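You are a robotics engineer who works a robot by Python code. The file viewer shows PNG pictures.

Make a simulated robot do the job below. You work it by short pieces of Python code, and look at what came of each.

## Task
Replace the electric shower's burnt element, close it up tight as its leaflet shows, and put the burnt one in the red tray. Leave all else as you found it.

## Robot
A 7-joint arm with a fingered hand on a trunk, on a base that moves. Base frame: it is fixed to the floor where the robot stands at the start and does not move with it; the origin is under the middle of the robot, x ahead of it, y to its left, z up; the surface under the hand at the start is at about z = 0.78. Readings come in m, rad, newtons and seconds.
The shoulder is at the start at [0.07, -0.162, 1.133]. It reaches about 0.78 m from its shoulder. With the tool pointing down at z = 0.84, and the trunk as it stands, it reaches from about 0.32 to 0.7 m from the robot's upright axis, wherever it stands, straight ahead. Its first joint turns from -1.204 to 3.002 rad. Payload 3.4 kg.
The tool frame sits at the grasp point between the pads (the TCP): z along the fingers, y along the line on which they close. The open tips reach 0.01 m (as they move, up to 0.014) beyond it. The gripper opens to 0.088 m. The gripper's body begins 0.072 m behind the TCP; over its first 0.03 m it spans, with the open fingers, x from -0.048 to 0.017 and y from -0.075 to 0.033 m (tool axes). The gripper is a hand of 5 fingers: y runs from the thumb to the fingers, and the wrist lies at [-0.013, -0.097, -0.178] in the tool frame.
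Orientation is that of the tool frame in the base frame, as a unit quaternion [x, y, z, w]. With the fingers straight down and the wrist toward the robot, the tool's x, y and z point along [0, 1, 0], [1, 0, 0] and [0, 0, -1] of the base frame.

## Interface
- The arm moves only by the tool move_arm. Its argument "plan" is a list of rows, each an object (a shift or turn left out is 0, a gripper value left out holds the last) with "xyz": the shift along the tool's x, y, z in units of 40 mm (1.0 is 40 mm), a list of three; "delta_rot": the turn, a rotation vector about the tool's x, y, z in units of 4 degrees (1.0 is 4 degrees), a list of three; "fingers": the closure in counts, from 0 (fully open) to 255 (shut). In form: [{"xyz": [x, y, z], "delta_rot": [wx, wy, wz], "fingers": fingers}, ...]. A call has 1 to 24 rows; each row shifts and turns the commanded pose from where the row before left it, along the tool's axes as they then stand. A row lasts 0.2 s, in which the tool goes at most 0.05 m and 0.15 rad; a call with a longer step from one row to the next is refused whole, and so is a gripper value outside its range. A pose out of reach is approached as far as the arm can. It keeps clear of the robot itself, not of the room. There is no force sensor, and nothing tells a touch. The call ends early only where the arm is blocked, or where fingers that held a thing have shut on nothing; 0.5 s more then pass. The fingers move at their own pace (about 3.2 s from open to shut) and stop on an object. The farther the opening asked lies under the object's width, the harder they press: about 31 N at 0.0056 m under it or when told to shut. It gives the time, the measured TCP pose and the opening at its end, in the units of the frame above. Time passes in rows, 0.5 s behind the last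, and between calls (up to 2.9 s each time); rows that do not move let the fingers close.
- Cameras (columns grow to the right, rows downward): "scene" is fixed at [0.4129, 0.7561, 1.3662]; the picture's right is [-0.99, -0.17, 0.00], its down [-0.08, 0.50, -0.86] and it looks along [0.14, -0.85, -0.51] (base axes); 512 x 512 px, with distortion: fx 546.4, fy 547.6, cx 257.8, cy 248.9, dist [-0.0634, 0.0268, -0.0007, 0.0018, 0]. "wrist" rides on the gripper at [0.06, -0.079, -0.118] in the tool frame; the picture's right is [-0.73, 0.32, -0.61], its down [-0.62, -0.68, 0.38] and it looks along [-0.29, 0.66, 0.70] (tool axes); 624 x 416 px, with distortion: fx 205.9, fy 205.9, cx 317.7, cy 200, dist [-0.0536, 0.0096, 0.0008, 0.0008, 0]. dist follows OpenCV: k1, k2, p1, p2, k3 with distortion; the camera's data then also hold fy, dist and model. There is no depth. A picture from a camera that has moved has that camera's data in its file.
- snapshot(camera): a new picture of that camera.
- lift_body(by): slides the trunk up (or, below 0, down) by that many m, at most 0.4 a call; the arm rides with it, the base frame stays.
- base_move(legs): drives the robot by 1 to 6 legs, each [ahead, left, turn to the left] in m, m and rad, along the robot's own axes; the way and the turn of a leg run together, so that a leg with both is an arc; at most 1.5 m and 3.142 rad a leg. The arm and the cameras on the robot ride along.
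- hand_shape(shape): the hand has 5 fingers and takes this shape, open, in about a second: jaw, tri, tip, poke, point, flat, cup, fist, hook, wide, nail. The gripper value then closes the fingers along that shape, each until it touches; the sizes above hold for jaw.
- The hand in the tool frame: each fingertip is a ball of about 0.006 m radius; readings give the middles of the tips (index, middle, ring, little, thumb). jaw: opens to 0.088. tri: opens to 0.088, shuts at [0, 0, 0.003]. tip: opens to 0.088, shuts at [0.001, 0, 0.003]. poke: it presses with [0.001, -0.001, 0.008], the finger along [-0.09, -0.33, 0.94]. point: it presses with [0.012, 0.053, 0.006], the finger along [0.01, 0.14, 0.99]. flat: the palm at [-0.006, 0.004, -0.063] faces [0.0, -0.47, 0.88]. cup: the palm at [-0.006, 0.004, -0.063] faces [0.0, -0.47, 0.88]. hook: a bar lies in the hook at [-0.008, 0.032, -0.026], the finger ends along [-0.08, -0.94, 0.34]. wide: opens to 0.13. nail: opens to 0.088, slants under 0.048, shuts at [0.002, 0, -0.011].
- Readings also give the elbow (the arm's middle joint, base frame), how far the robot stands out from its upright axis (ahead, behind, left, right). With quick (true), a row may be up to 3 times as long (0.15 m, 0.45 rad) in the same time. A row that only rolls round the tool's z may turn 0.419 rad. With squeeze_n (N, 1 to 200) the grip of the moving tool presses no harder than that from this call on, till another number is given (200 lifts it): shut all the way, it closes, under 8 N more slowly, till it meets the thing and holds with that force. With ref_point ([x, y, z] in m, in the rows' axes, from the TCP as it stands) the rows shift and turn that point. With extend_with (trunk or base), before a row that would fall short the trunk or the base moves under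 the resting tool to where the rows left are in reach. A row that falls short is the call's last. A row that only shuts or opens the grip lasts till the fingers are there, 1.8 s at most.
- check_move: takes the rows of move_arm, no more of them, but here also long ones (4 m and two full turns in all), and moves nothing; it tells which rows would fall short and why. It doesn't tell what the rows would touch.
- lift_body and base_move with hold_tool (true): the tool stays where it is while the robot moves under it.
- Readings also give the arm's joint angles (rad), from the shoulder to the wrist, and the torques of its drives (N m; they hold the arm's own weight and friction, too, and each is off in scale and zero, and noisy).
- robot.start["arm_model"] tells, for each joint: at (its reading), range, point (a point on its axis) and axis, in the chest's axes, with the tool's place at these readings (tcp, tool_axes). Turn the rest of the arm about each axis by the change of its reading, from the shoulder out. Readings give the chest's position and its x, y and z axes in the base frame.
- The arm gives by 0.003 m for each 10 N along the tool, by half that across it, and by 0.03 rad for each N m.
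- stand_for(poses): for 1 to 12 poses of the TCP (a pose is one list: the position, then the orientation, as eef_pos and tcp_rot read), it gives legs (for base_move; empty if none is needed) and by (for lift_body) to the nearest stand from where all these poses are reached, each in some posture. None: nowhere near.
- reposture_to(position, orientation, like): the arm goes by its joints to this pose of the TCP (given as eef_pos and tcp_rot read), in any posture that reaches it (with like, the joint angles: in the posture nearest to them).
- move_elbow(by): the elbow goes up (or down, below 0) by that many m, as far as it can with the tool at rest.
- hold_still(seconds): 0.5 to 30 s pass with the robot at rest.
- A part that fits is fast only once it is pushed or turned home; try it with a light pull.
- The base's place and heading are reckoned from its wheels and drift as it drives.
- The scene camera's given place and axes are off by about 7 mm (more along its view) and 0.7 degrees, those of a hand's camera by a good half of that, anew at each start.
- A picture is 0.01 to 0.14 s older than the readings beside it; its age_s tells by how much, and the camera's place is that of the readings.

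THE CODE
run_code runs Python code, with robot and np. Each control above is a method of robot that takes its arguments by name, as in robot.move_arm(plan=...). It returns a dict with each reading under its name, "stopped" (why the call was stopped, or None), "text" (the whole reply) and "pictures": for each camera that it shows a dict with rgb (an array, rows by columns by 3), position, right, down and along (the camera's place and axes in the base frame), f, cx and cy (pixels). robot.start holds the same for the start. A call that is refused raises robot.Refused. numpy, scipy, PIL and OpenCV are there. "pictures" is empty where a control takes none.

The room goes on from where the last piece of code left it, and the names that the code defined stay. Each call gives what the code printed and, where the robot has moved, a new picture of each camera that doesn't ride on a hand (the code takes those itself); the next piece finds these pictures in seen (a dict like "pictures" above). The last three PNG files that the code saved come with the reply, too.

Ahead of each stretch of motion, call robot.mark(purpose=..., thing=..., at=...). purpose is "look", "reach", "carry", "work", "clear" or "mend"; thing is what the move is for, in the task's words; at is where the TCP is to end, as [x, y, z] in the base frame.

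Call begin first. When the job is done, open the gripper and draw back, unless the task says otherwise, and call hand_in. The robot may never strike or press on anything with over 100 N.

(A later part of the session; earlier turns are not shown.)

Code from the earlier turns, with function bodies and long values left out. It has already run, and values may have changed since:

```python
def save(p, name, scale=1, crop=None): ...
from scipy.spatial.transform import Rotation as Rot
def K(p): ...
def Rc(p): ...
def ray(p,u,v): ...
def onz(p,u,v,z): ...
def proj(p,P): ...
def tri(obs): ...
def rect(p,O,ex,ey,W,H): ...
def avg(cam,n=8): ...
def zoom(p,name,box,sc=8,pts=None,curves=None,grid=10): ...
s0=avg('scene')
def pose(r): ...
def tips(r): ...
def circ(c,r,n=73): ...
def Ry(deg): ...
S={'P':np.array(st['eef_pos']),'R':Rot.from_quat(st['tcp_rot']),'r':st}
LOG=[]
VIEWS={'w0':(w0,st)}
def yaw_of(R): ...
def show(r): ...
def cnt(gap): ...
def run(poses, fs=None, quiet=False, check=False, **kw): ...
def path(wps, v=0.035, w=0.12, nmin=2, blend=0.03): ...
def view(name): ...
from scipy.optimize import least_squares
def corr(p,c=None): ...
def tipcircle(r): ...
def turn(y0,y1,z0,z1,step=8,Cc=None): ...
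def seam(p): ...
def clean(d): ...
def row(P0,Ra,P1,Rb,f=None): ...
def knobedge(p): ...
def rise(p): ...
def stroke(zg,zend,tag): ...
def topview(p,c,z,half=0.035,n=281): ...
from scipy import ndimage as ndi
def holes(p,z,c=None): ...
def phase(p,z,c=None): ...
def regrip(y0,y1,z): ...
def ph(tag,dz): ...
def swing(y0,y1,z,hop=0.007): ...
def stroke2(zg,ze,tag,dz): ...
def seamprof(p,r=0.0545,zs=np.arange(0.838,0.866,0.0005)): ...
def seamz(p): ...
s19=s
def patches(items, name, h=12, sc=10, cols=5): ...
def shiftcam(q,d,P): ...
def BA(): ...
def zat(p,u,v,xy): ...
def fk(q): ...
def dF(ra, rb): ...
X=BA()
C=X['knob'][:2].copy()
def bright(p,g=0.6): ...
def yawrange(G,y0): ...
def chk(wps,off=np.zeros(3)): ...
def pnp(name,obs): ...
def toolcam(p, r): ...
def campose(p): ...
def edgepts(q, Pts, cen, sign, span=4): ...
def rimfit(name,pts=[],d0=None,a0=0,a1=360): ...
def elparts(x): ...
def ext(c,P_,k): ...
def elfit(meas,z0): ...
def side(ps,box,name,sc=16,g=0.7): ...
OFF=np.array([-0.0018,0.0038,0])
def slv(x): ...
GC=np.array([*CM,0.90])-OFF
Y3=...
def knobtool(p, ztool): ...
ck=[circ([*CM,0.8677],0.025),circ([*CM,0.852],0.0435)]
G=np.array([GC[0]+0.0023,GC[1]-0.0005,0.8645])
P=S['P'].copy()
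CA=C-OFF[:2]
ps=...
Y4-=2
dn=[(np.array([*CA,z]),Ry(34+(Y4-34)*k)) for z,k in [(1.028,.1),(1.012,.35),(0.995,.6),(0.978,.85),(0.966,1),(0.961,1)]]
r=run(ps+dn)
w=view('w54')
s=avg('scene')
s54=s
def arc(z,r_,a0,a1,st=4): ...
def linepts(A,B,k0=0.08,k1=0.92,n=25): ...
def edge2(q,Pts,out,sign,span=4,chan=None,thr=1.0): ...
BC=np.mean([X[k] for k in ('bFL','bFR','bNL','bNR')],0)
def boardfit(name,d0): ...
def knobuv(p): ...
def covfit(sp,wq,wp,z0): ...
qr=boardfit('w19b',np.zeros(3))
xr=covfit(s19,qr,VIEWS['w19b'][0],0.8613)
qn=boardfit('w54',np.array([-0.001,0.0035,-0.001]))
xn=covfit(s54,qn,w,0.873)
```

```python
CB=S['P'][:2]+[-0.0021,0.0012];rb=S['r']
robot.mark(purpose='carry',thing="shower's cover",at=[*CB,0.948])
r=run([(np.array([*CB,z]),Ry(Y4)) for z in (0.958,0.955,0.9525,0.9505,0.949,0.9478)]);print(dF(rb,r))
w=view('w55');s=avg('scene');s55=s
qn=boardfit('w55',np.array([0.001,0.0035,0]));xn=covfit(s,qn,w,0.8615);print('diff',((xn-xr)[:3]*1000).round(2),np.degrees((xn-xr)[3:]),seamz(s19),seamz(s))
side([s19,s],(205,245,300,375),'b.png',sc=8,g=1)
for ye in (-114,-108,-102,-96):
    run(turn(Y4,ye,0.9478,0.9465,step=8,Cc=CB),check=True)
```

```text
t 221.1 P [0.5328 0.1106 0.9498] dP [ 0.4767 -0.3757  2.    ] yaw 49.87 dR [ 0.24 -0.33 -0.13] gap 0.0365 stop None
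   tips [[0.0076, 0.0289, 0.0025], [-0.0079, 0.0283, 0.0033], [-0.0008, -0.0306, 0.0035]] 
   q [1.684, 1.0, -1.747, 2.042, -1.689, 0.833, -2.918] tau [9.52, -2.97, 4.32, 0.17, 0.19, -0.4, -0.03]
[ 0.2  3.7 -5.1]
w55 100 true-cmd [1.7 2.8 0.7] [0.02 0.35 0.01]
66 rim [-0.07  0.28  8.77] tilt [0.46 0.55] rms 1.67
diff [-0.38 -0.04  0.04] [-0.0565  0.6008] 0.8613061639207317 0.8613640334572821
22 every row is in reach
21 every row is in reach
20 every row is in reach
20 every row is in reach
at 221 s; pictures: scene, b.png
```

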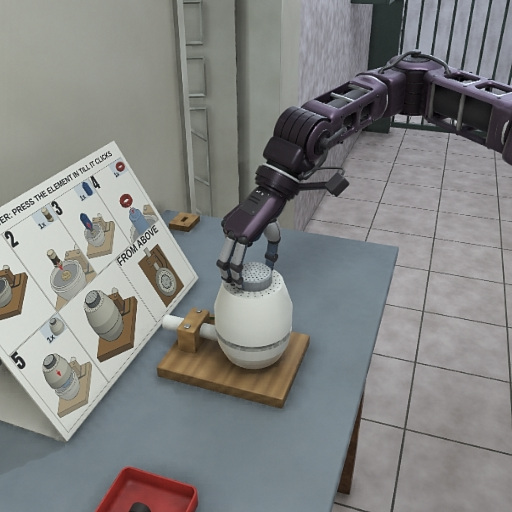

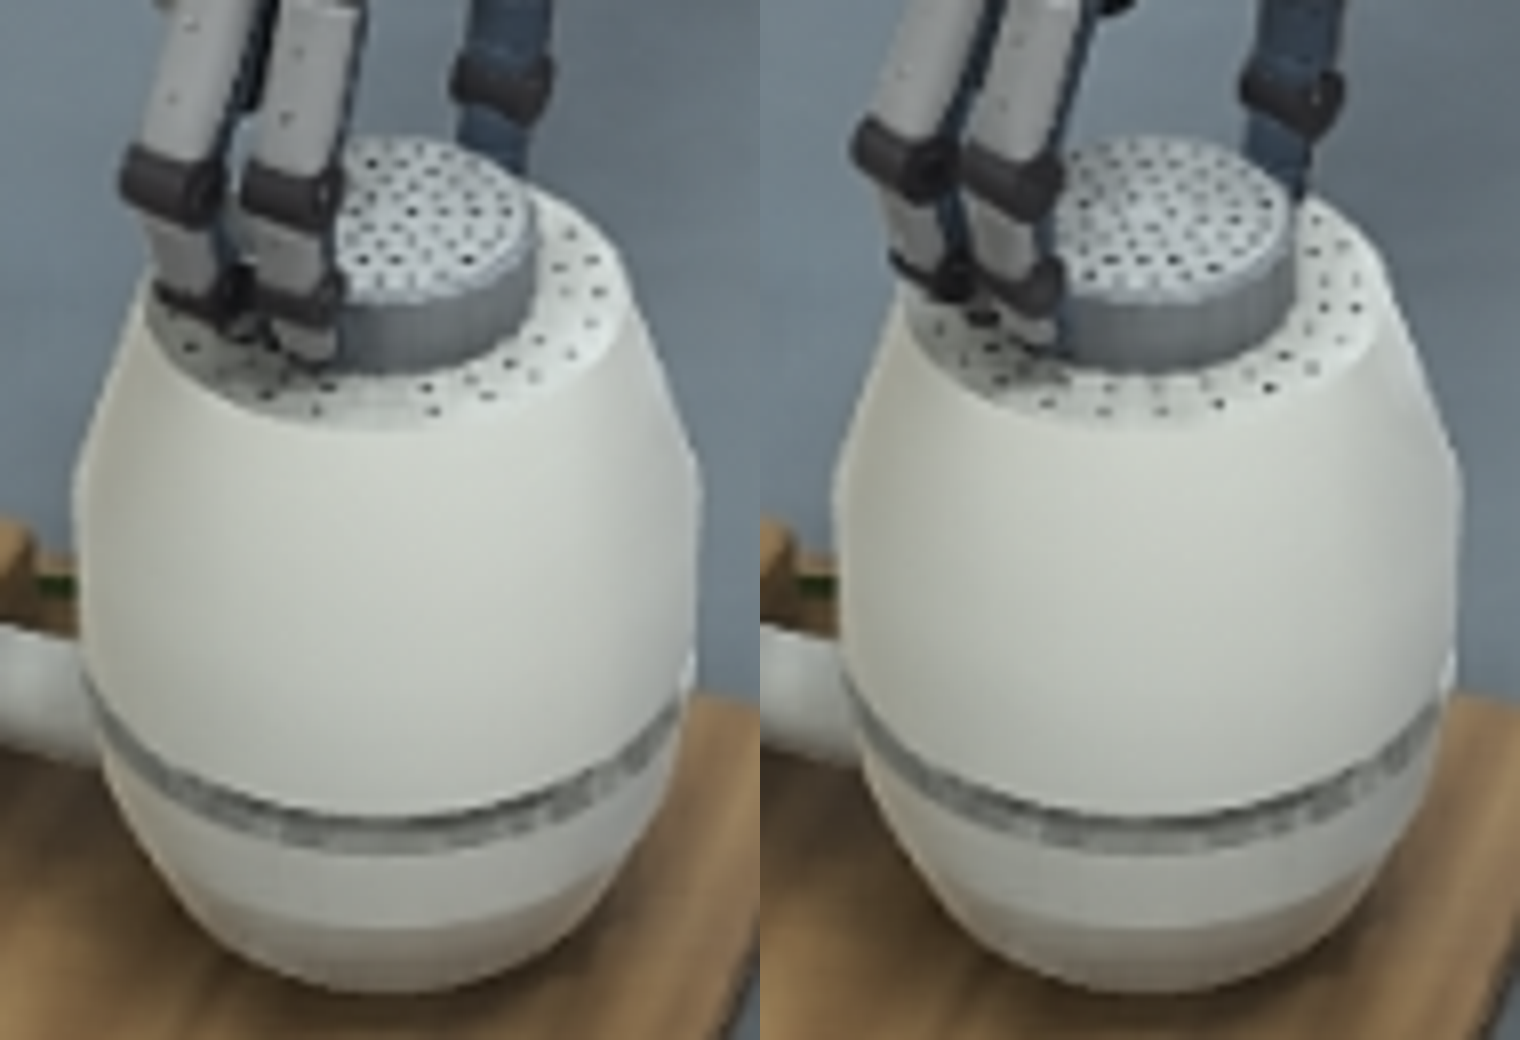

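```python
CS=np.array([0.5335,0.1103]);YA,YB=50,-108
robot.mark(purpose='work',thing="shower's cover",at=[*CS,0.9468])
ps=turn(YA,YB,0.9478,0.9468,step=8.4,Cc=CS);n=len(ps)
ps=[(P+np.r_[(CB-CS)*max(0,1-(i+1)/6),0],R) for i,(P,R) in enumerate(ps)]
assert 'every row' in run(ps,check=True)
print(knobtool(w,-0.004))
r=run(ps);print(tipcircle(r))
w=view('w56');s=avg('scene');print(knobtool(w,-0.004),'gap mm',(seamz(s)-seamz(s0))*1000)
side([s55,s],(205,245,300,375),'b.png',sc=8,g=1);save(w,'a.png',1.5)
```

```text
20 every row is in reach
(array([-0.0006, -0.0004, -0.0034]), np.float64(59.99999999999999))
t 225.4 P [0.5352 0.1106 0.9477] dP [1.7 0.3 0.9] yaw -108.06 dR [-0.2  -0.55 -0.06] gap 0.0365 stop None
   tips [[0.0076, 0.0289, 0.0025], [-0.0081, 0.0285, 0.0038], [0.001, -0.0294, 0.0016]] 
   q [2.168, 0.065, -2.545, 1.597, -0.977, 1.435, -0.276] tau [11.25, -0.22, 2.37, -1.54, 0.65, -0.07, -0.09]
(array([0.0005, 0.0002]), np.float64(0.02958747386366396), array([0.5356, 0.1103, 0.9477]))
(array([ 0.0012, -0.001 , -0.0047]), np.float64(19.790299508285948)) gap mm 7.740139107069721
at 225 s; pictures: scene, b.png, a.png
```

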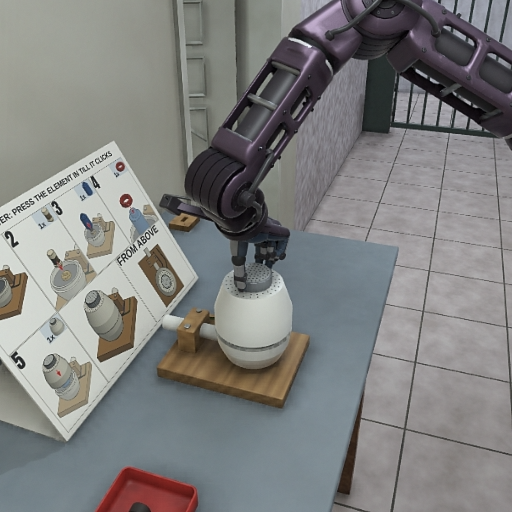

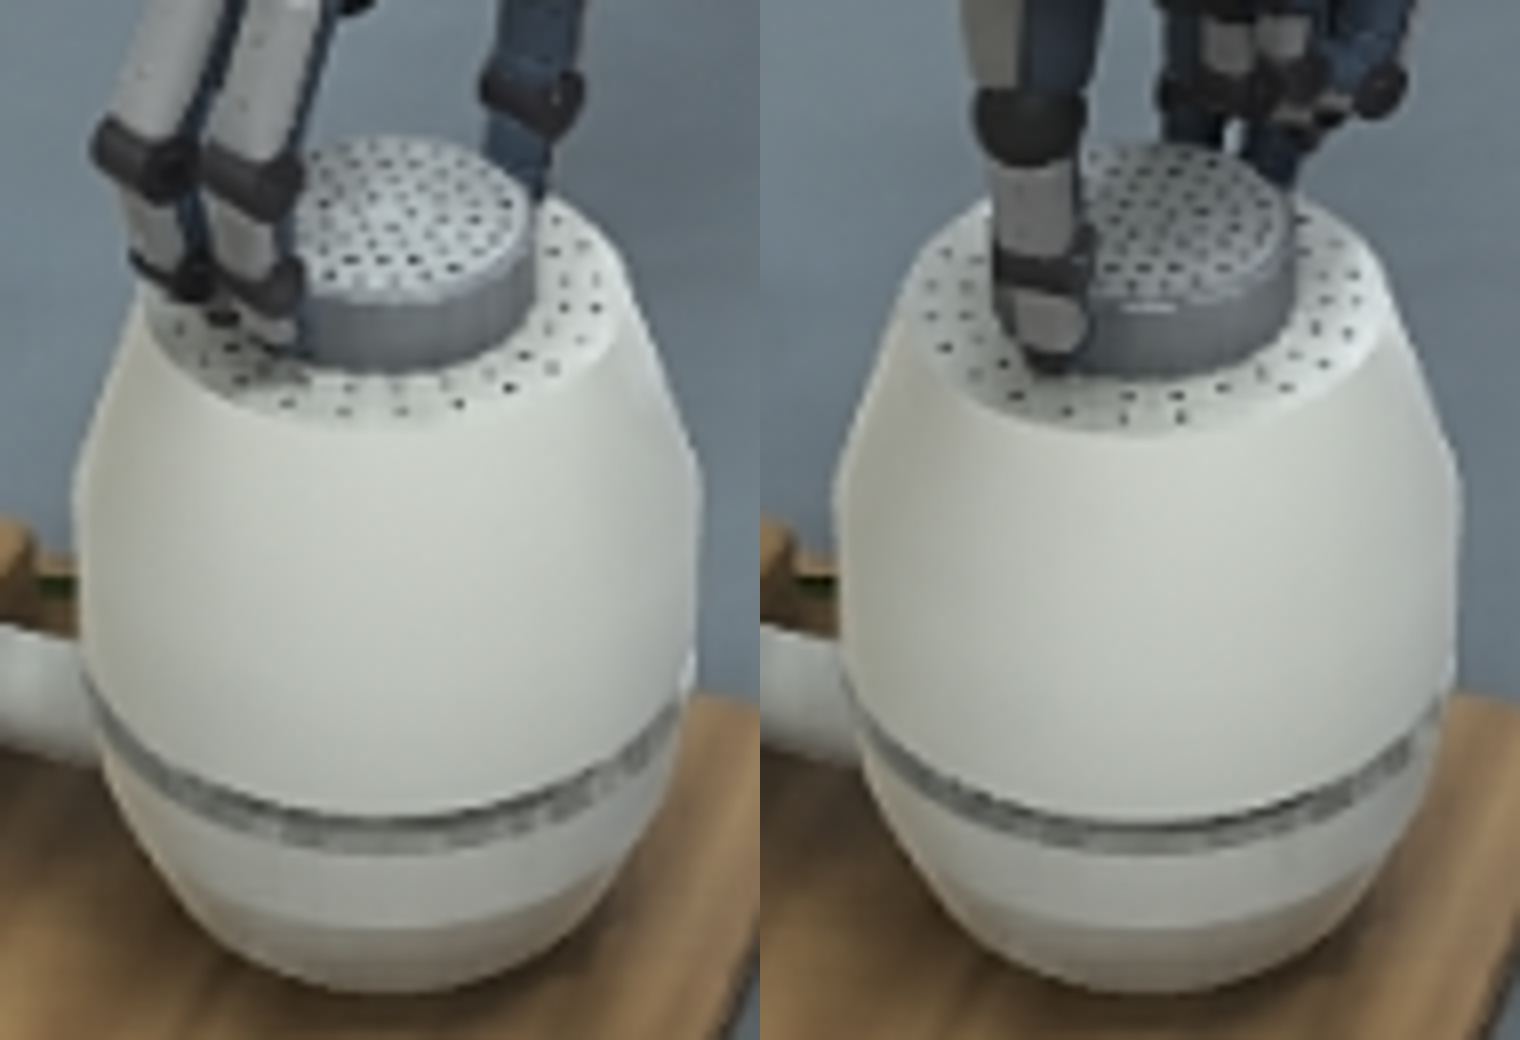

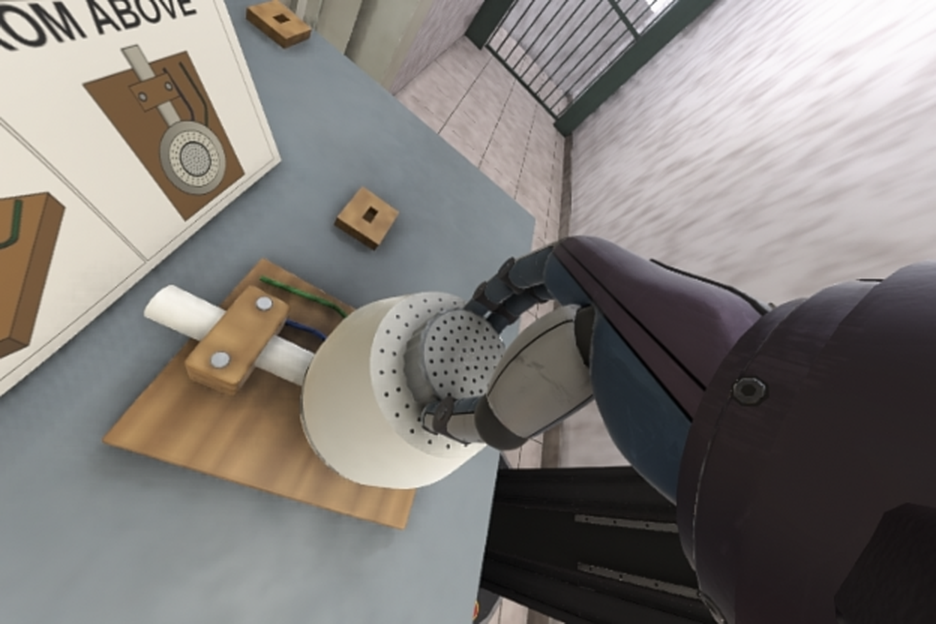

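```python
CS=np.array([0.5338,0.1104]);Z0=seamz(s0)
def gapmm(s): return (seamz(s)-Z0)*1000
def back_and_grip(y0,y1,zg,tag):
    P0=S['P'].copy()
    r=run([(P0,S['R'])],cnt(0.074),quiet=True);assert r['finger_gap']>0.068
    ps=turn(y0,y1,P0[2],zg,step=8.4,Cc=CS);n=len(ps)
    ps=[(P+[0,0,0.007*min(1,(i+1)/2,(n-1-i)/2)],R) for i,(P,R) in enumerate(ps)]
    assert 'every row' in run(ps,check=True)
    r=run(ps+[ps[-1]],[cnt(0.074)]*n+[255]);assert r['stopped'] is None and 0.03<r['finger_gap']<0.045
    print(tag,'grip',knobtool(view(tag+'a'),-0.004))
def screw(tag,g):
    zg=0.940+g/1000
    robot.mark(purpose='work',thing="shower's cover",at=[*CS,zg-0.0016])
    back_and_grip(YB,YA,zg,tag)
    ps=turn(YA,YB,zg,zg-0.0016,step=8.4,Cc=CS)
    assert 'every row' in run(ps,check=True)
    r=run(ps);s=avg('scene');print(tag,'end',knobtool(view(tag+'b'),-0.004),'gap',gapmm(s));return s
s56=s
s57=screw('w57',7.6)
if gapmm(s57)<6.9: s58=screw('w58',6.3)
side([s57,avg('scene')],(205,245,300,375),'b.png',sc=8,g=1)
```

```text
20 every row is in reach
t 233.5 P [0.5336 0.1108 0.9446] dP [-0.2  0.4 -3. ] yaw 50.01 dR [ 0.07 -0.15  0.01] gap 0.0381 stop None
   tips [[0.008, 0.0289, 0.0037], [-0.0086, 0.0279, 0.0036], [0.0004, -0.0305, 0.0019]] 
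   q [2.011, 0.92, -2.182, 2.037, -1.595, 0.595, -2.901] tau [12.59, -3.71, 4.98, -1.69, -0.09, -0.66, -0.01]
w57 grip (array([-0.0009,  0.0003, -0.0041]), np.float64(20.09928302963554))
20 every row is in reach
t 238.1 P [0.5322 0.1102 0.9449] dP [-1.6 -0.2 -1.1] yaw -108.30 dR [ 0.14 -0.6  -0.3 ] gap 0.0369 stop None
   tips [[0.0066, 0.0288, 0.003], [-0.0054, 0.0298, 0.0035], [0.0014, -0.0304, 0.0024]] 
   q [2.164, 0.061, -2.555, 1.599, -0.972, 1.421, -0.272] tau [12.56, -0.66, 2.19, -2.54, 0.15, 0.11, 0.0]
w57 end (array([ 0.0011,  0.0001, -0.0043]), np.float64(41.61012153193383)) gap 6.475223235144267
20 every row is in reach
t 246.3 P [0.5338 0.1103 0.9455] dP [ 0.  -0.1 -0.8] yaw 49.87 dR [ 0.18 -0.19 -0.13] gap 0.037 stop None
   tips [[0.0077, 0.0284, 0.003], [-0.0081, 0.0283, 0.0028], [0.0005, -0.0298, 0.0027]] 
   q [1.988, 0.929, -2.154, 2.037, -1.606, 0.609, -2.901] tau [12.54, -3.33, 4.83, -1.56, -0.16, -0.43, 0.04]
w58 grip (array([ 0.0001, -0.001 , -0.005 ]), np.float64(41.042435183883605))
20 every row is in reach
t 250.7 P [0.5327 0.1099 0.944 ] dP [-1.1 -0.5 -0.7] yaw -108.19 dR [-0.11 -0.68 -0.19] gap 0.0365 stop None
   tips [[0.0084, 0.0295, 0.0036], [-0.0081, 0.0283, 0.0028], [0.0021, -0.03, 0.0026]] 
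   q [2.157, 0.059, -2.552, 1.597, -0.979, 1.422, -0.265] tau [11.35, -0.94, 2.04, -2.12, 0.34, -0.12, -0.13]
w58 end (array([ 0.0013, -0.0007, -0.0052]), np.float64(0.6578453456779567)) gap 4.866794580344336
at 251 s; pictures: scene, b.png
```

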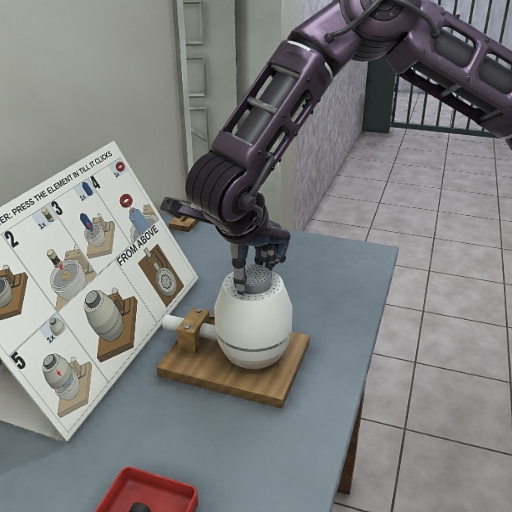

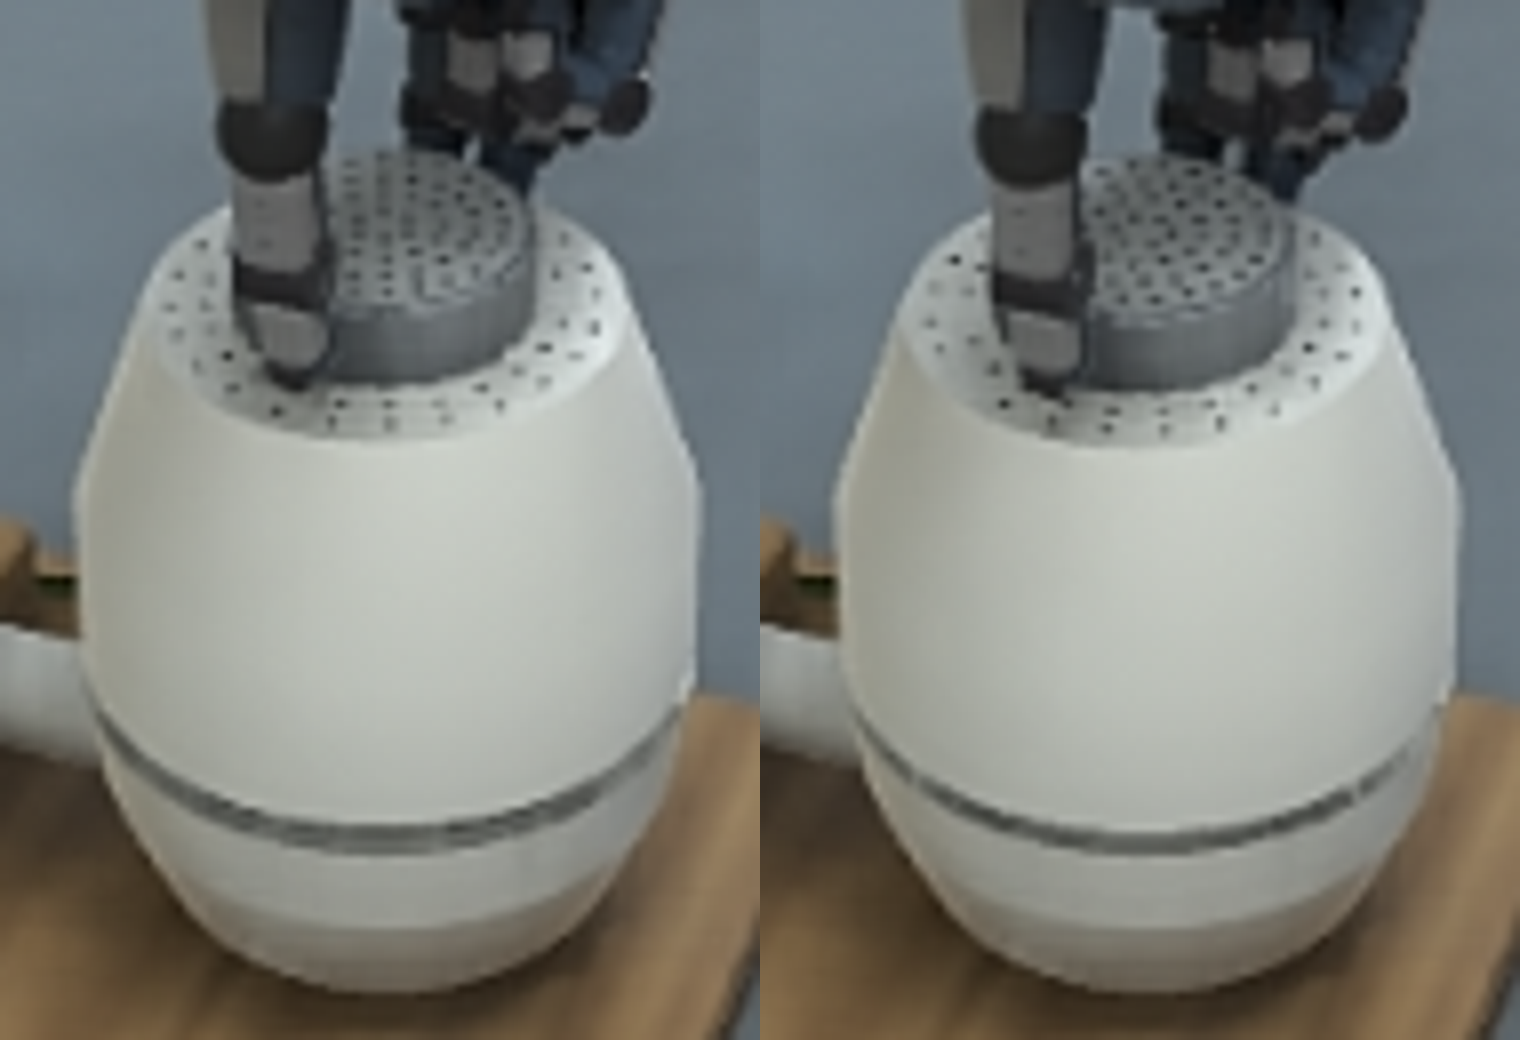

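```python
s59=screw('w59',5.3)
assert gapmm(s59)<4.3
s60=screw('w60',4.0)
assert gapmm(s60)<3.1
s61=screw('w61',2.7)
side([s60,s61],(205,245,300,375),'b.png',sc=8,g=1)
```

```text
20 every row is in reach
t 258.7 P [0.5331 0.1102 0.9434] dP [-0.7 -0.2 -1.9] yaw 49.76 dR [-0.15 -0.07 -0.24] gap 0.0373 stop None
   tips [[0.0079, 0.0292, 0.0026], [-0.0068, 0.0287, 0.0035], [0.0002, -0.0291, 0.0031]] 
   q [1.981, 0.925, -2.152, 2.035, -1.618, 0.616, -2.89] tau [12.26, -3.68, 4.96, -0.96, -0.06, -0.65, -0.04]
w59 grip (array([ 0.0006, -0.0004, -0.0061]), np.float64(0.6651202163229929))
20 every row is in reach
t 263.1 P [0.5326 0.1117 0.941 ] dP [-1.2  1.3 -2.7] yaw -107.94 dR [ 0.12 -0.71  0.05] gap 0.037 stop None
   tips [[0.0079, 0.0292, 0.0026], [-0.0068, 0.0287, 0.0035], [0.0023, -0.0286, 0.003]] 
   q [2.155, 0.059, -2.552, 1.597, -0.981, 1.417, -0.269] tau [13.77, -0.32, 2.97, -2.36, 0.24, -0.26, -0.07]
w59 end (array([ 0.0008,  0.0004, -0.0055]), np.float64(21.66123337391639)) gap 3.7270878565018872
20 every row is in reach
t 271.1 P [0.5322 0.1092 0.9416] dP [-1.6 -1.2 -2.4] yaw 49.40 dR [ 0.   0.  -0.6] gap 0.0378 stop None
   tips [[0.0092, 0.0298, 0.0031], [-0.0066, 0.0306, 0.003], [-0.0012, -0.0279, 0.0025]] 
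   q [2.007, 0.918, -2.19, 2.04, -1.616, 0.592, -2.876] tau [12.24, -4.11, 5.47, -1.52, -0.39, -1.05, 0.03]
w60 grip (array([-0.0007,  0.0023, -0.0052]), np.float64(23.32364230031787))
20 every row is in reach
t 275.5 P [0.5352 0.1109 0.9388] dP [ 1.4  0.5 -3.6] yaw -108.42 dR [ 0.21 -0.15 -0.42] gap 0.0381 stop None
   tips [[0.007, 0.0304, 0.0026], [-0.0083, 0.0308, 0.0029], [-0.0006, -0.0279, 0.0023]] 
   q [2.143, 0.063, -2.545, 1.583, -0.983, 1.431, -0.269] tau [11.52, -0.09, 2.36, -0.73, 0.85, 0.74, -0.13]
w60 end (array([-0.0001,  0.0006, -0.0074]), np.float64(43.023637426290875)) gap 2.76133628979236
20 every row is in reach
t 284.0 P [0.534  0.111  0.9397] dP [ 0.2  0.6 -3. ] yaw 49.40 dR [ 0.22 -0.08 -0.6 ] gap 0.0371 stop None
   tips [[0.0082, 0.0276, 0.0024], [-0.0073, 0.028, 0.0027], [0.0013, -0.0297, 0.0031]] 
   q [1.991, 0.92, -2.173, 2.037, -1.625, 0.597, -2.878] tau [12.13, -3.15, 4.47, -0.71, -0.14, -0.3, 0.04]
w61 grip (array([ 0.0003, -0.0009, -0.0063]), np.float64(42.918015773436295))
20 every row is in reach
t 288.3 P [0.5339 0.1097 0.9381] dP [ 0.1 -0.7 -3. ] yaw -108.42 dR [-0.3  -0.42 -0.42] gap 0.0362 stop None
   tips [[0.0067, 0.0279, 0.0031], [-0.0079, 0.0275, 0.0029], [0.0013, -0.0297, 0.0031]] 
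   q [2.142, 0.059, -2.55, 1.588, -0.988, 1.428, -0.264] tau [11.75, -0.68, 3.78, -1.4, 1.0, -0.08, -0.17]
w61 end (array([-0.0014,  0.0006, -0.0038]), np.float64(4.790575302224361)) gap 1.6971330242622207
at 288 s; pictures: scene, b.png
```

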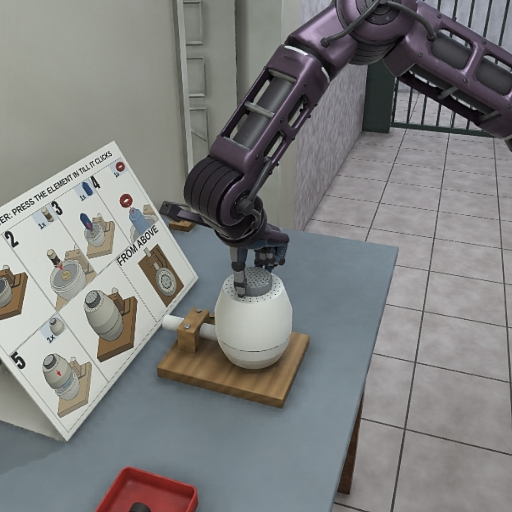

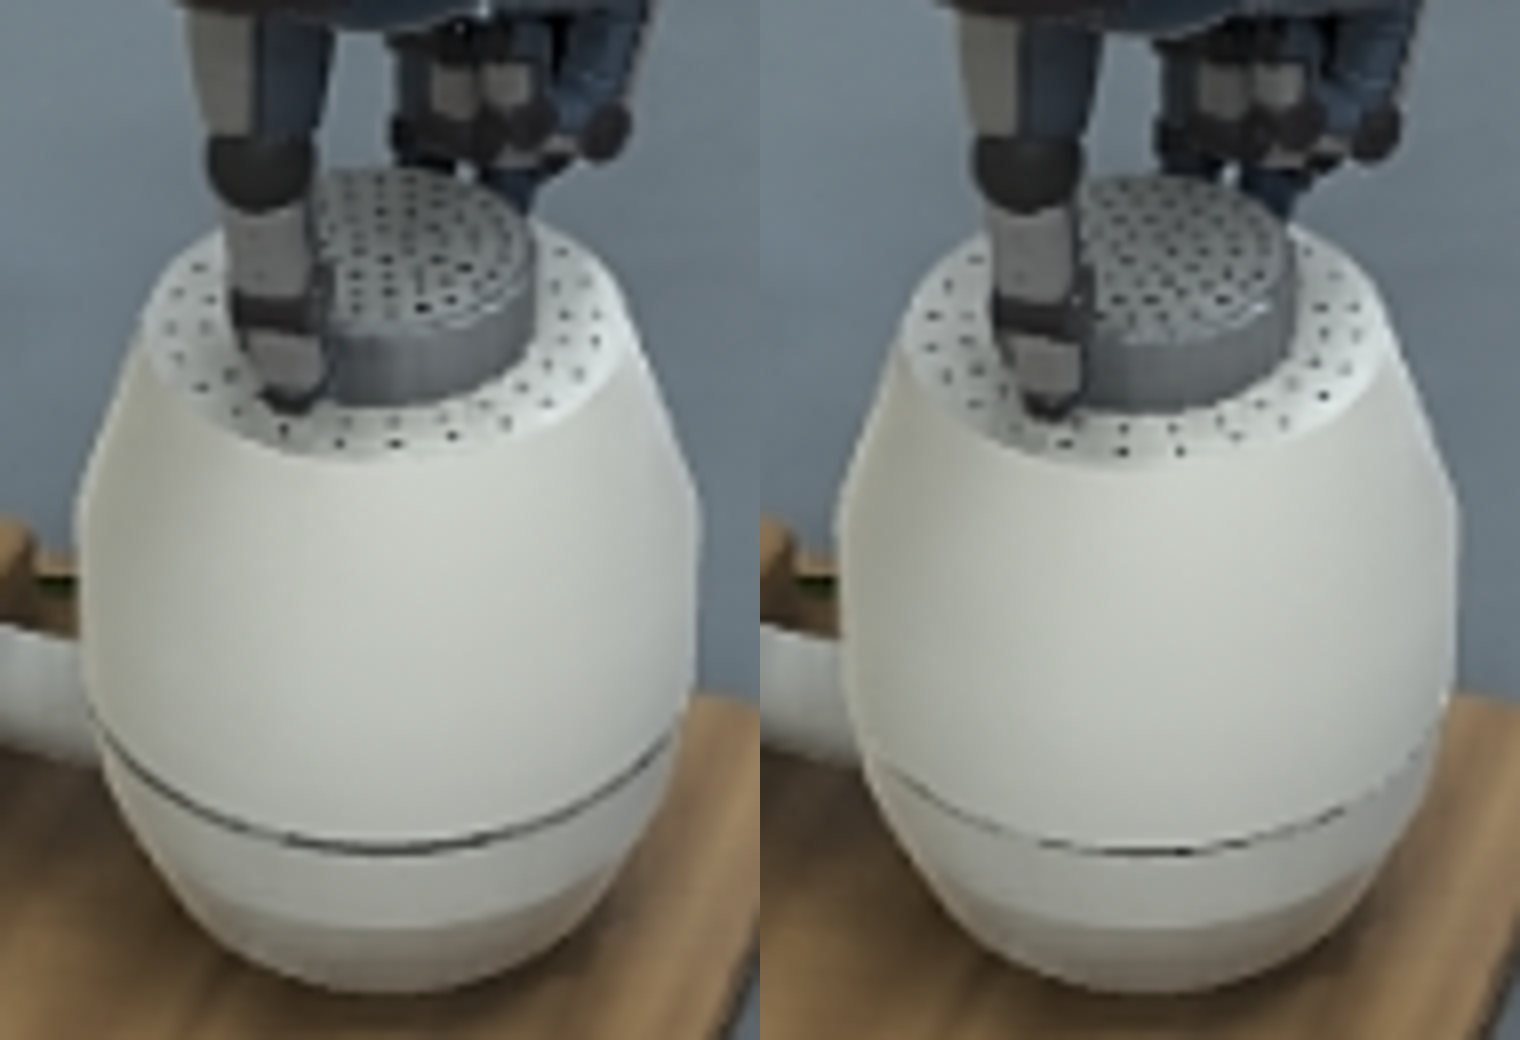

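```python
zg=0.9422
robot.mark(purpose='work',thing="shower's cover",at=[*CS,zg-0.001])
back_and_grip(YB,YA,zg,'w62')
def relphase(p):
    k=knobtool(p,-0.005);return k[1],(k[1]-yaw_of(campose(p)[1]))%60
print(relphase(VIEWS['w62a'][0]))
ps=turn(YA,-66,zg,zg-0.001,step=7.5,Cc=CS)
assert 'every row' in run(ps,check=True)
r=run(ps);s=avg('scene');s62=s;w=view('w62b');print(relphase(w),gapmm(s),rise(s));print(seam(s0),seam(s))
side([s0,s],(205,245,300,375),'b.png',sc=8,g=1)
```

```text
20 every row is in reach
t 290.8 P [0.5327 0.1114 0.9446] dP [-1.1  1.   2.4] yaw -93.78 dR [   0.25    0.23 -143.78] gap 0.0747 stop stopped in row 3: the held thing left the tool; the commanded pose is now the measured one
   tips [[0.0073, 0.0435, 0.0029], [-0.0076, 0.0429, 0.0035], [-0.0001, -0.0453, 0.0026]] 
   q [2.199, 0.066, -2.545, 1.707, -1.11, 1.346, -0.38] tau [14.81, -0.16, 2.38, -2.87, -0.38, 0.46, -0.07]
Traceback (most recent call last):
  File "code71", line 4, in <module>
    back_and_grip(YB,YA,zg,'w62')
    ~~~~~~~~~~~~~^^^^^^^^^^^^^^^^
  File "code69", line 10, in back_and_grip
    r=run(ps+[ps[-1]],[cnt(0.074)]*n+[255]);assert r['stopped'] is None and 0.03<r['finger_gap']<0.045
                                                   ^^^^^^^^^^^^^^^^^^^^^^^^^^^^^^^^^^^^^^^^^^^^^^^^^^^
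AssertionError
at 291 s; pictures: scene
```

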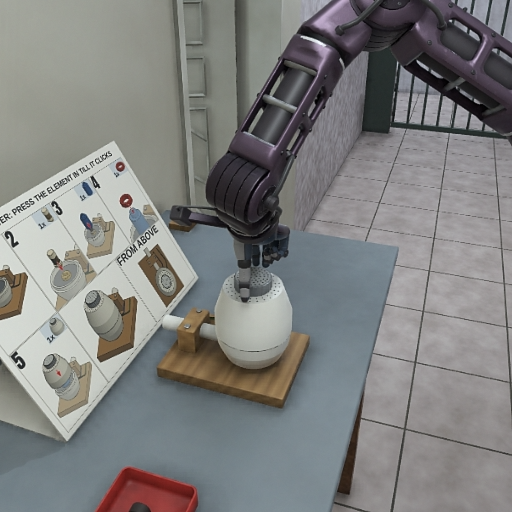

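```python
r=S['r'];S['P'],S['R']=pose(r);w=view('w62s');print(knobtool(w,0.001))
zg=0.9405;CS=np.array([0.5335,0.1105])
robot.mark(purpose='work',thing="shower's cover",at=[*CS,zg-0.001])
ps=turn(-93.8,YA,zg,zg,step=8.4,Cc=CS);n=len(ps)
ps=[(P+[0,0,0.007*min(1,(n-1-i)/2)],R) for i,(P,R) in enumerate(ps)]
assert 'every row' in run(ps,check=True)
r=run(ps+[ps[-1]],[cnt(0.074)]*n+[255]);assert r['stopped'] is None and 0.03<r['finger_gap']<0.045
def relphase(p):
    k=knobtool(p,-0.005);return k[0],round(k[1],1),round((k[1]-yaw_of(campose(p)[1]))%60,1)
rp=relphase(view('w62a'));print(rp);assert np.abs(rp[0][:2]).max()<0.003
ps=turn(YA,-66,zg,zg-0.001,step=7.5,Cc=CS)
assert 'every row' in run(ps,check=True)
r=run(ps);s=avg('scene');s62=s;w=view('w62b');print(relphase(w),gapmm(s),rise(s));print(seam(s0),seam(s))
side([s0,s],(205,245,300,375),'b.png',sc=8,g=1)
```

```text
(array([ 0.0019,  0.0002, -0.0007]), np.float64(5.098411977274211))
19 every row is in reach
t 297.0 P [0.5338 0.1093 0.9409] dP [ 0.3 -1.2  0.4] yaw 49.76 dR [-0.07  0.15 -0.24] gap 0.0379 stop None
   tips [[0.0089, 0.0295, 0.0032], [-0.0074, 0.0292, 0.0031], [0.0002, -0.029, 0.0021]] 
   q [1.997, 0.918, -2.182, 2.033, -1.611, 0.597, -2.892] tau [12.04, -3.64, 4.63, -0.95, -0.15, -0.38, -0.02]
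(array([ 0.0003,  0.0007, -0.0027]), np.float64(5.8), np.float64(16.0))
17 every row is in reach
t 300.9 P [0.5341 0.1113 0.9398] dP [0.6 0.8 0.3] yaw -65.87 dR [-0.11 -0.02  0.13] gap 0.0368 stop None
   tips [[0.0074, 0.0279, 0.0035], [-0.0055, 0.0304, 0.0041], [-0.0023, -0.0276, 0.0023]] 
   q [2.168, 0.227, -2.412, 1.929, -1.532, 1.34, -0.525] tau [10.93, -0.93, 2.37, -1.24, 0.62, 0.39, 0.01]
(array([-0.0009,  0.    , -0.0039]), np.float64(14.2), np.float64(20.1)) 0.420579351523509 7.597565248587691
[183. 181. 180. 179. 178. 177. 176. 175. 173. 172. 171. 172. 162. 156.
 156. 156. 155. 154.] [172. 171. 171. 170. 169. 168. 168. 167. 166. 165. 164. 168. 157. 151.
 152. 152. 151. 151.]
at 301 s; pictures: scene, b.png
```

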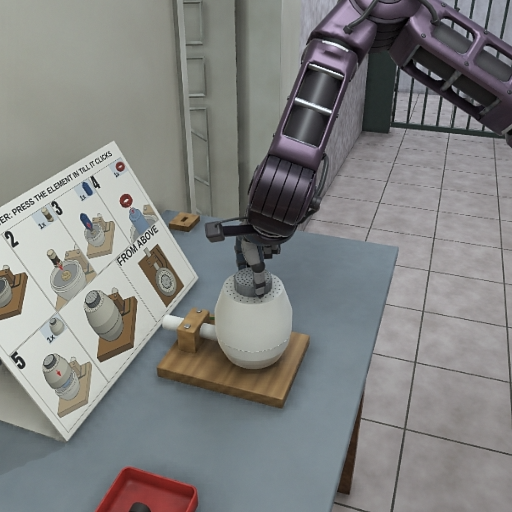

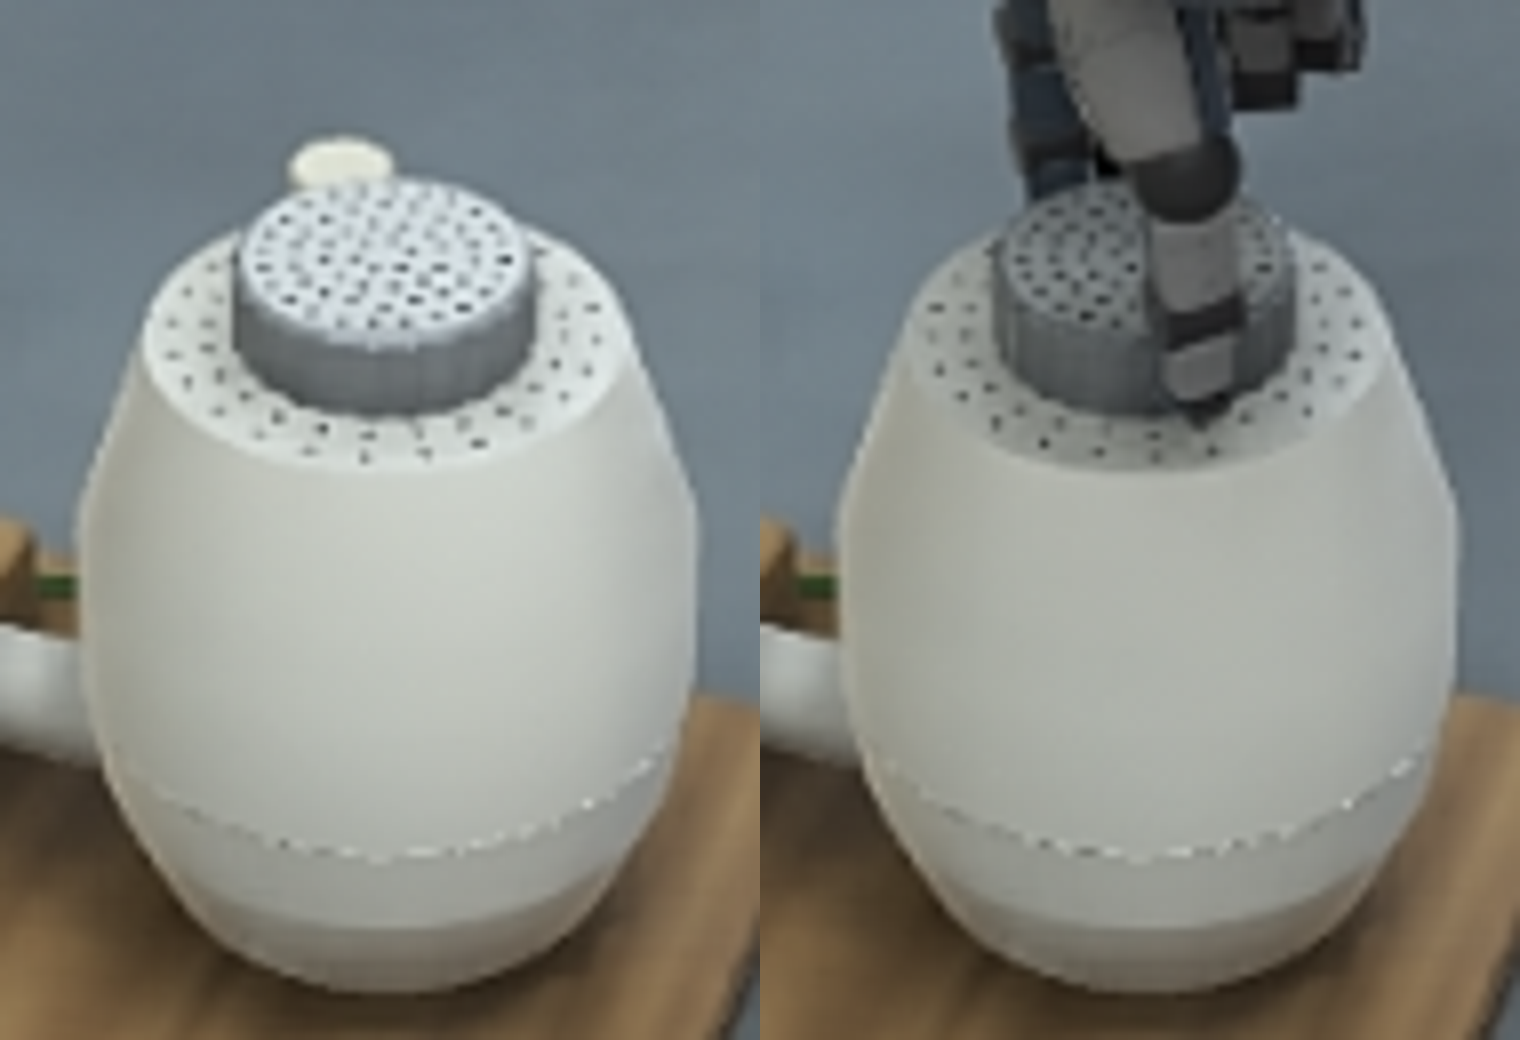

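```python
rb=S['r']
r=run(turn(-66,-86,zg-0.001,zg-0.0011,step=5,Cc=CS));s=avg('scene');s63=s;w=view('w63');print(relphase(w),gapmm(s))
zoom(VIEWS['w62b'][0],'a.png',(240,160,380,320),5);zoom(w,'b.png',(240,160,380,320),5)
side([s0,s],(205,245,300,375),'c.png',sc=8,g=1)
```

```text
t 302.5 P [0.5345 0.1109 0.9396] dP [1.  0.4 0.2] yaw -85.07 dR [-0.1  -0.35  0.93] gap 0.0362 stop None
   tips [[0.0096, 0.0278, 0.0028], [-0.0061, 0.0296, 0.003], [-0.0048, -0.0288, 0.0018]] 
   q [2.149, 0.155, -2.44, 1.775, -1.302, 1.403, -0.389] tau [13.07, -0.3, 2.58, -1.55, 0.86, 0.5, 0.3]
(array([-0.001 , -0.0002, -0.0044]), np.float64(59.5), np.float64(24.6)) 0.022211445494524362
at 302 s; pictures: scene, a.png, b.png, c.png
```

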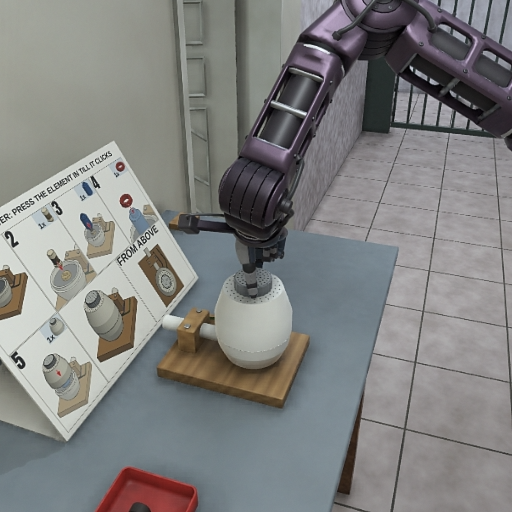

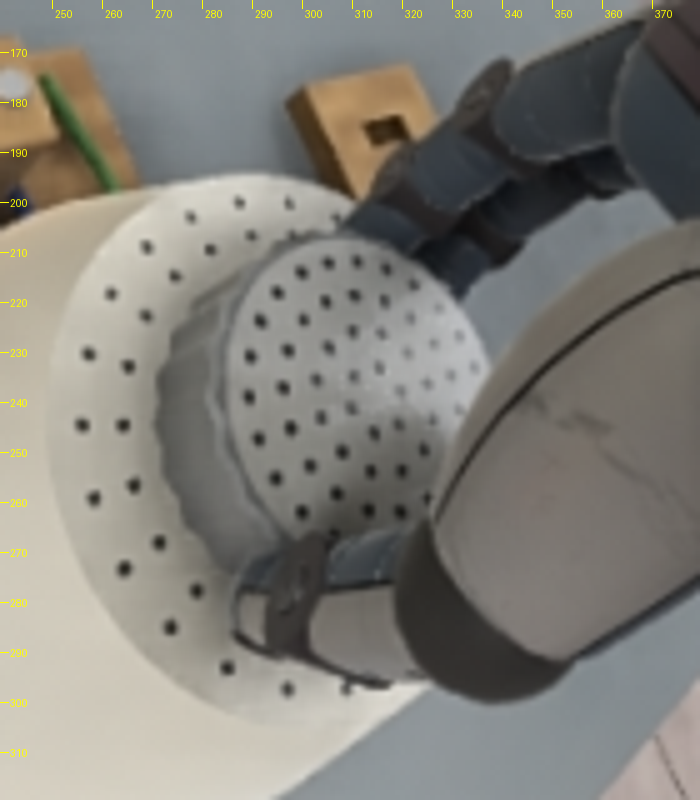

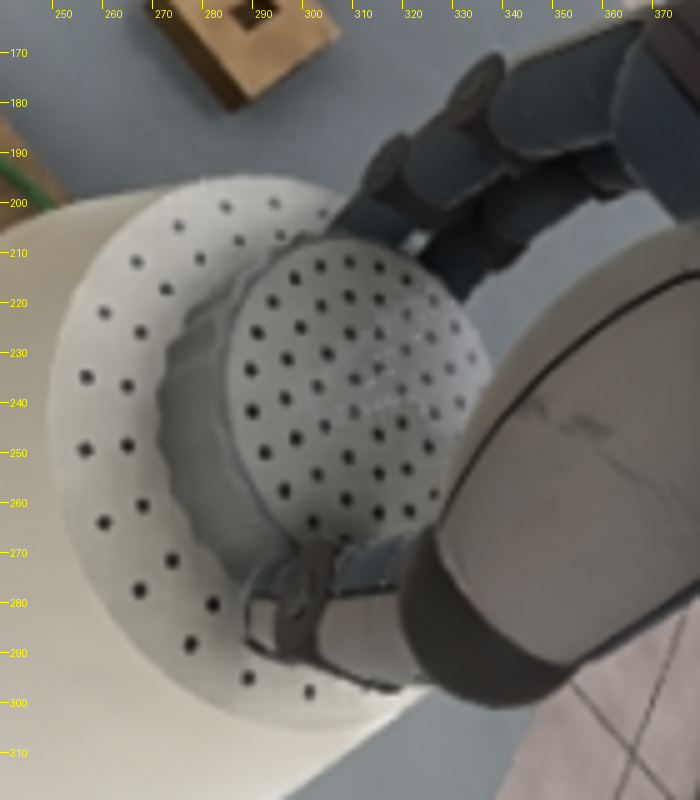

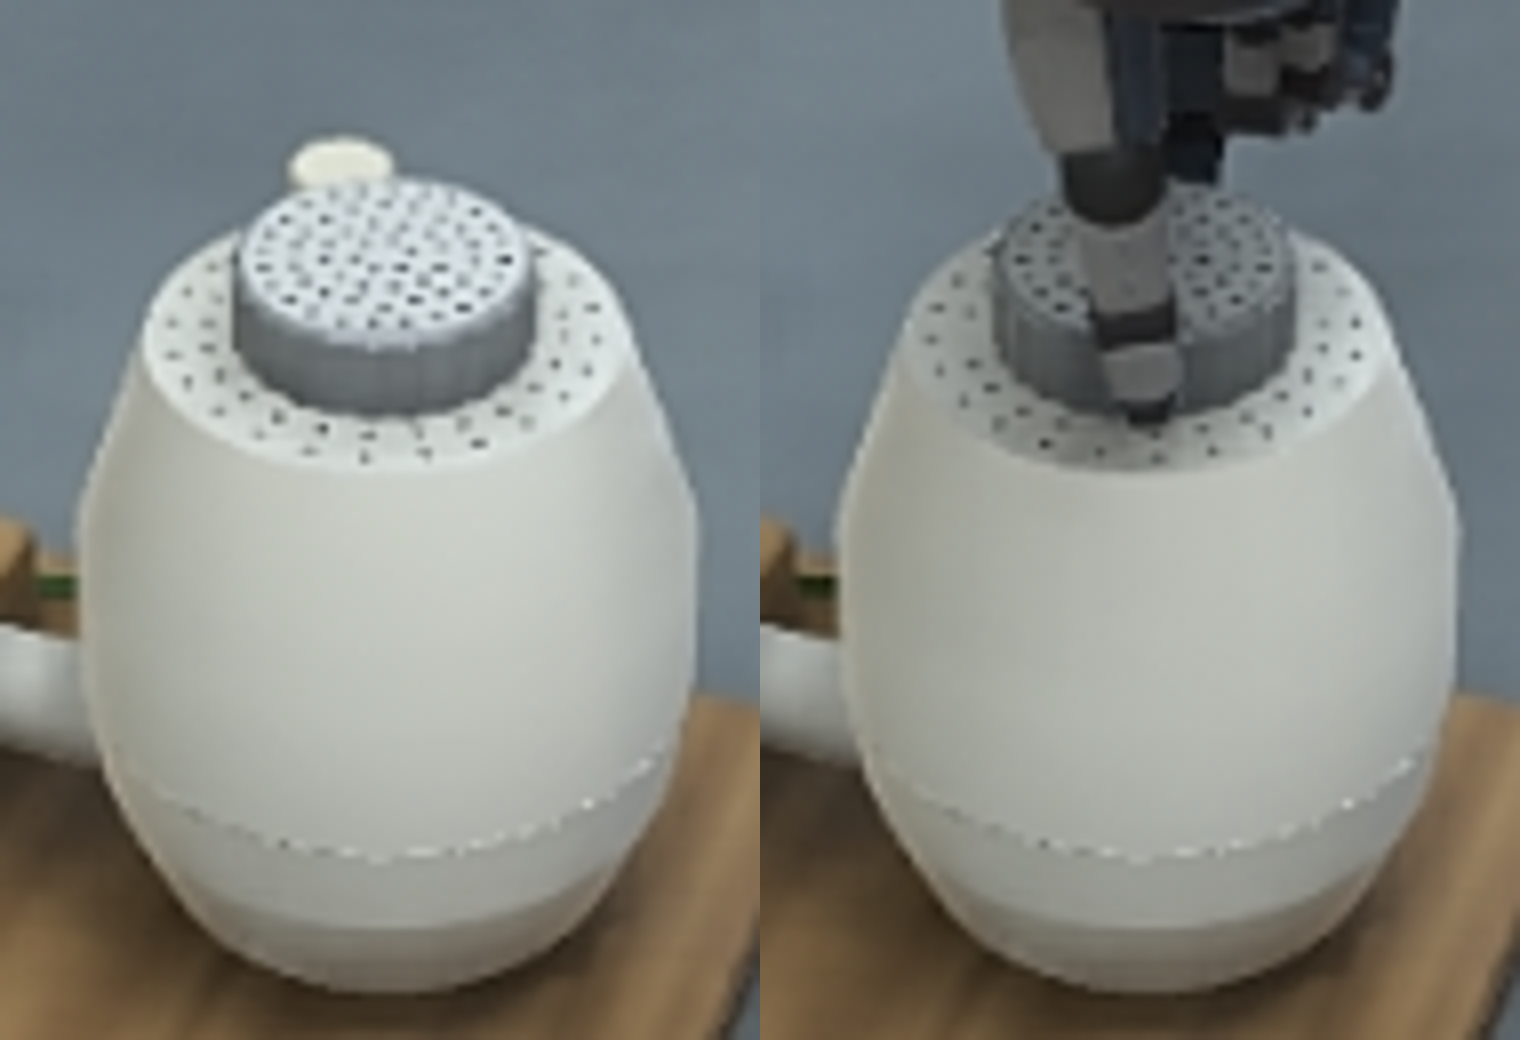

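```python
r=run([(S['P'].copy(),Ry(y)) for y in (-89,-92)]);s=avg('scene');w=view('w64');print(relphase(w),gapmm(s))
zoom(w,'b.png',(240,160,380,320),5)
side([s63,s],(205,245,300,375),'c.png',sc=8,g=1)
```

```text
t 303.3 P [0.5357 0.1109 0.939 ] dP [ 2.2  0.4 -0.4] yaw -90.69 dR [-0.12 -0.46  1.31] gap 0.0351 stop None
   tips [[0.0104, 0.027, 0.0035], [-0.006, 0.0299, 0.003], [-0.0072, -0.0298, 0.0021]] 
   q [2.152, 0.124, -2.471, 1.726, -1.22, 1.4, -0.36] tau [11.94, 0.24, 2.0, -1.42, 1.23, 0.54, 0.7]
(array([-0.0015,  0.0001, -0.0043]), np.float64(59.1), np.float64(29.8)) -0.0024941265299727178
at 303 s; pictures: scene, b.png, c.png
```

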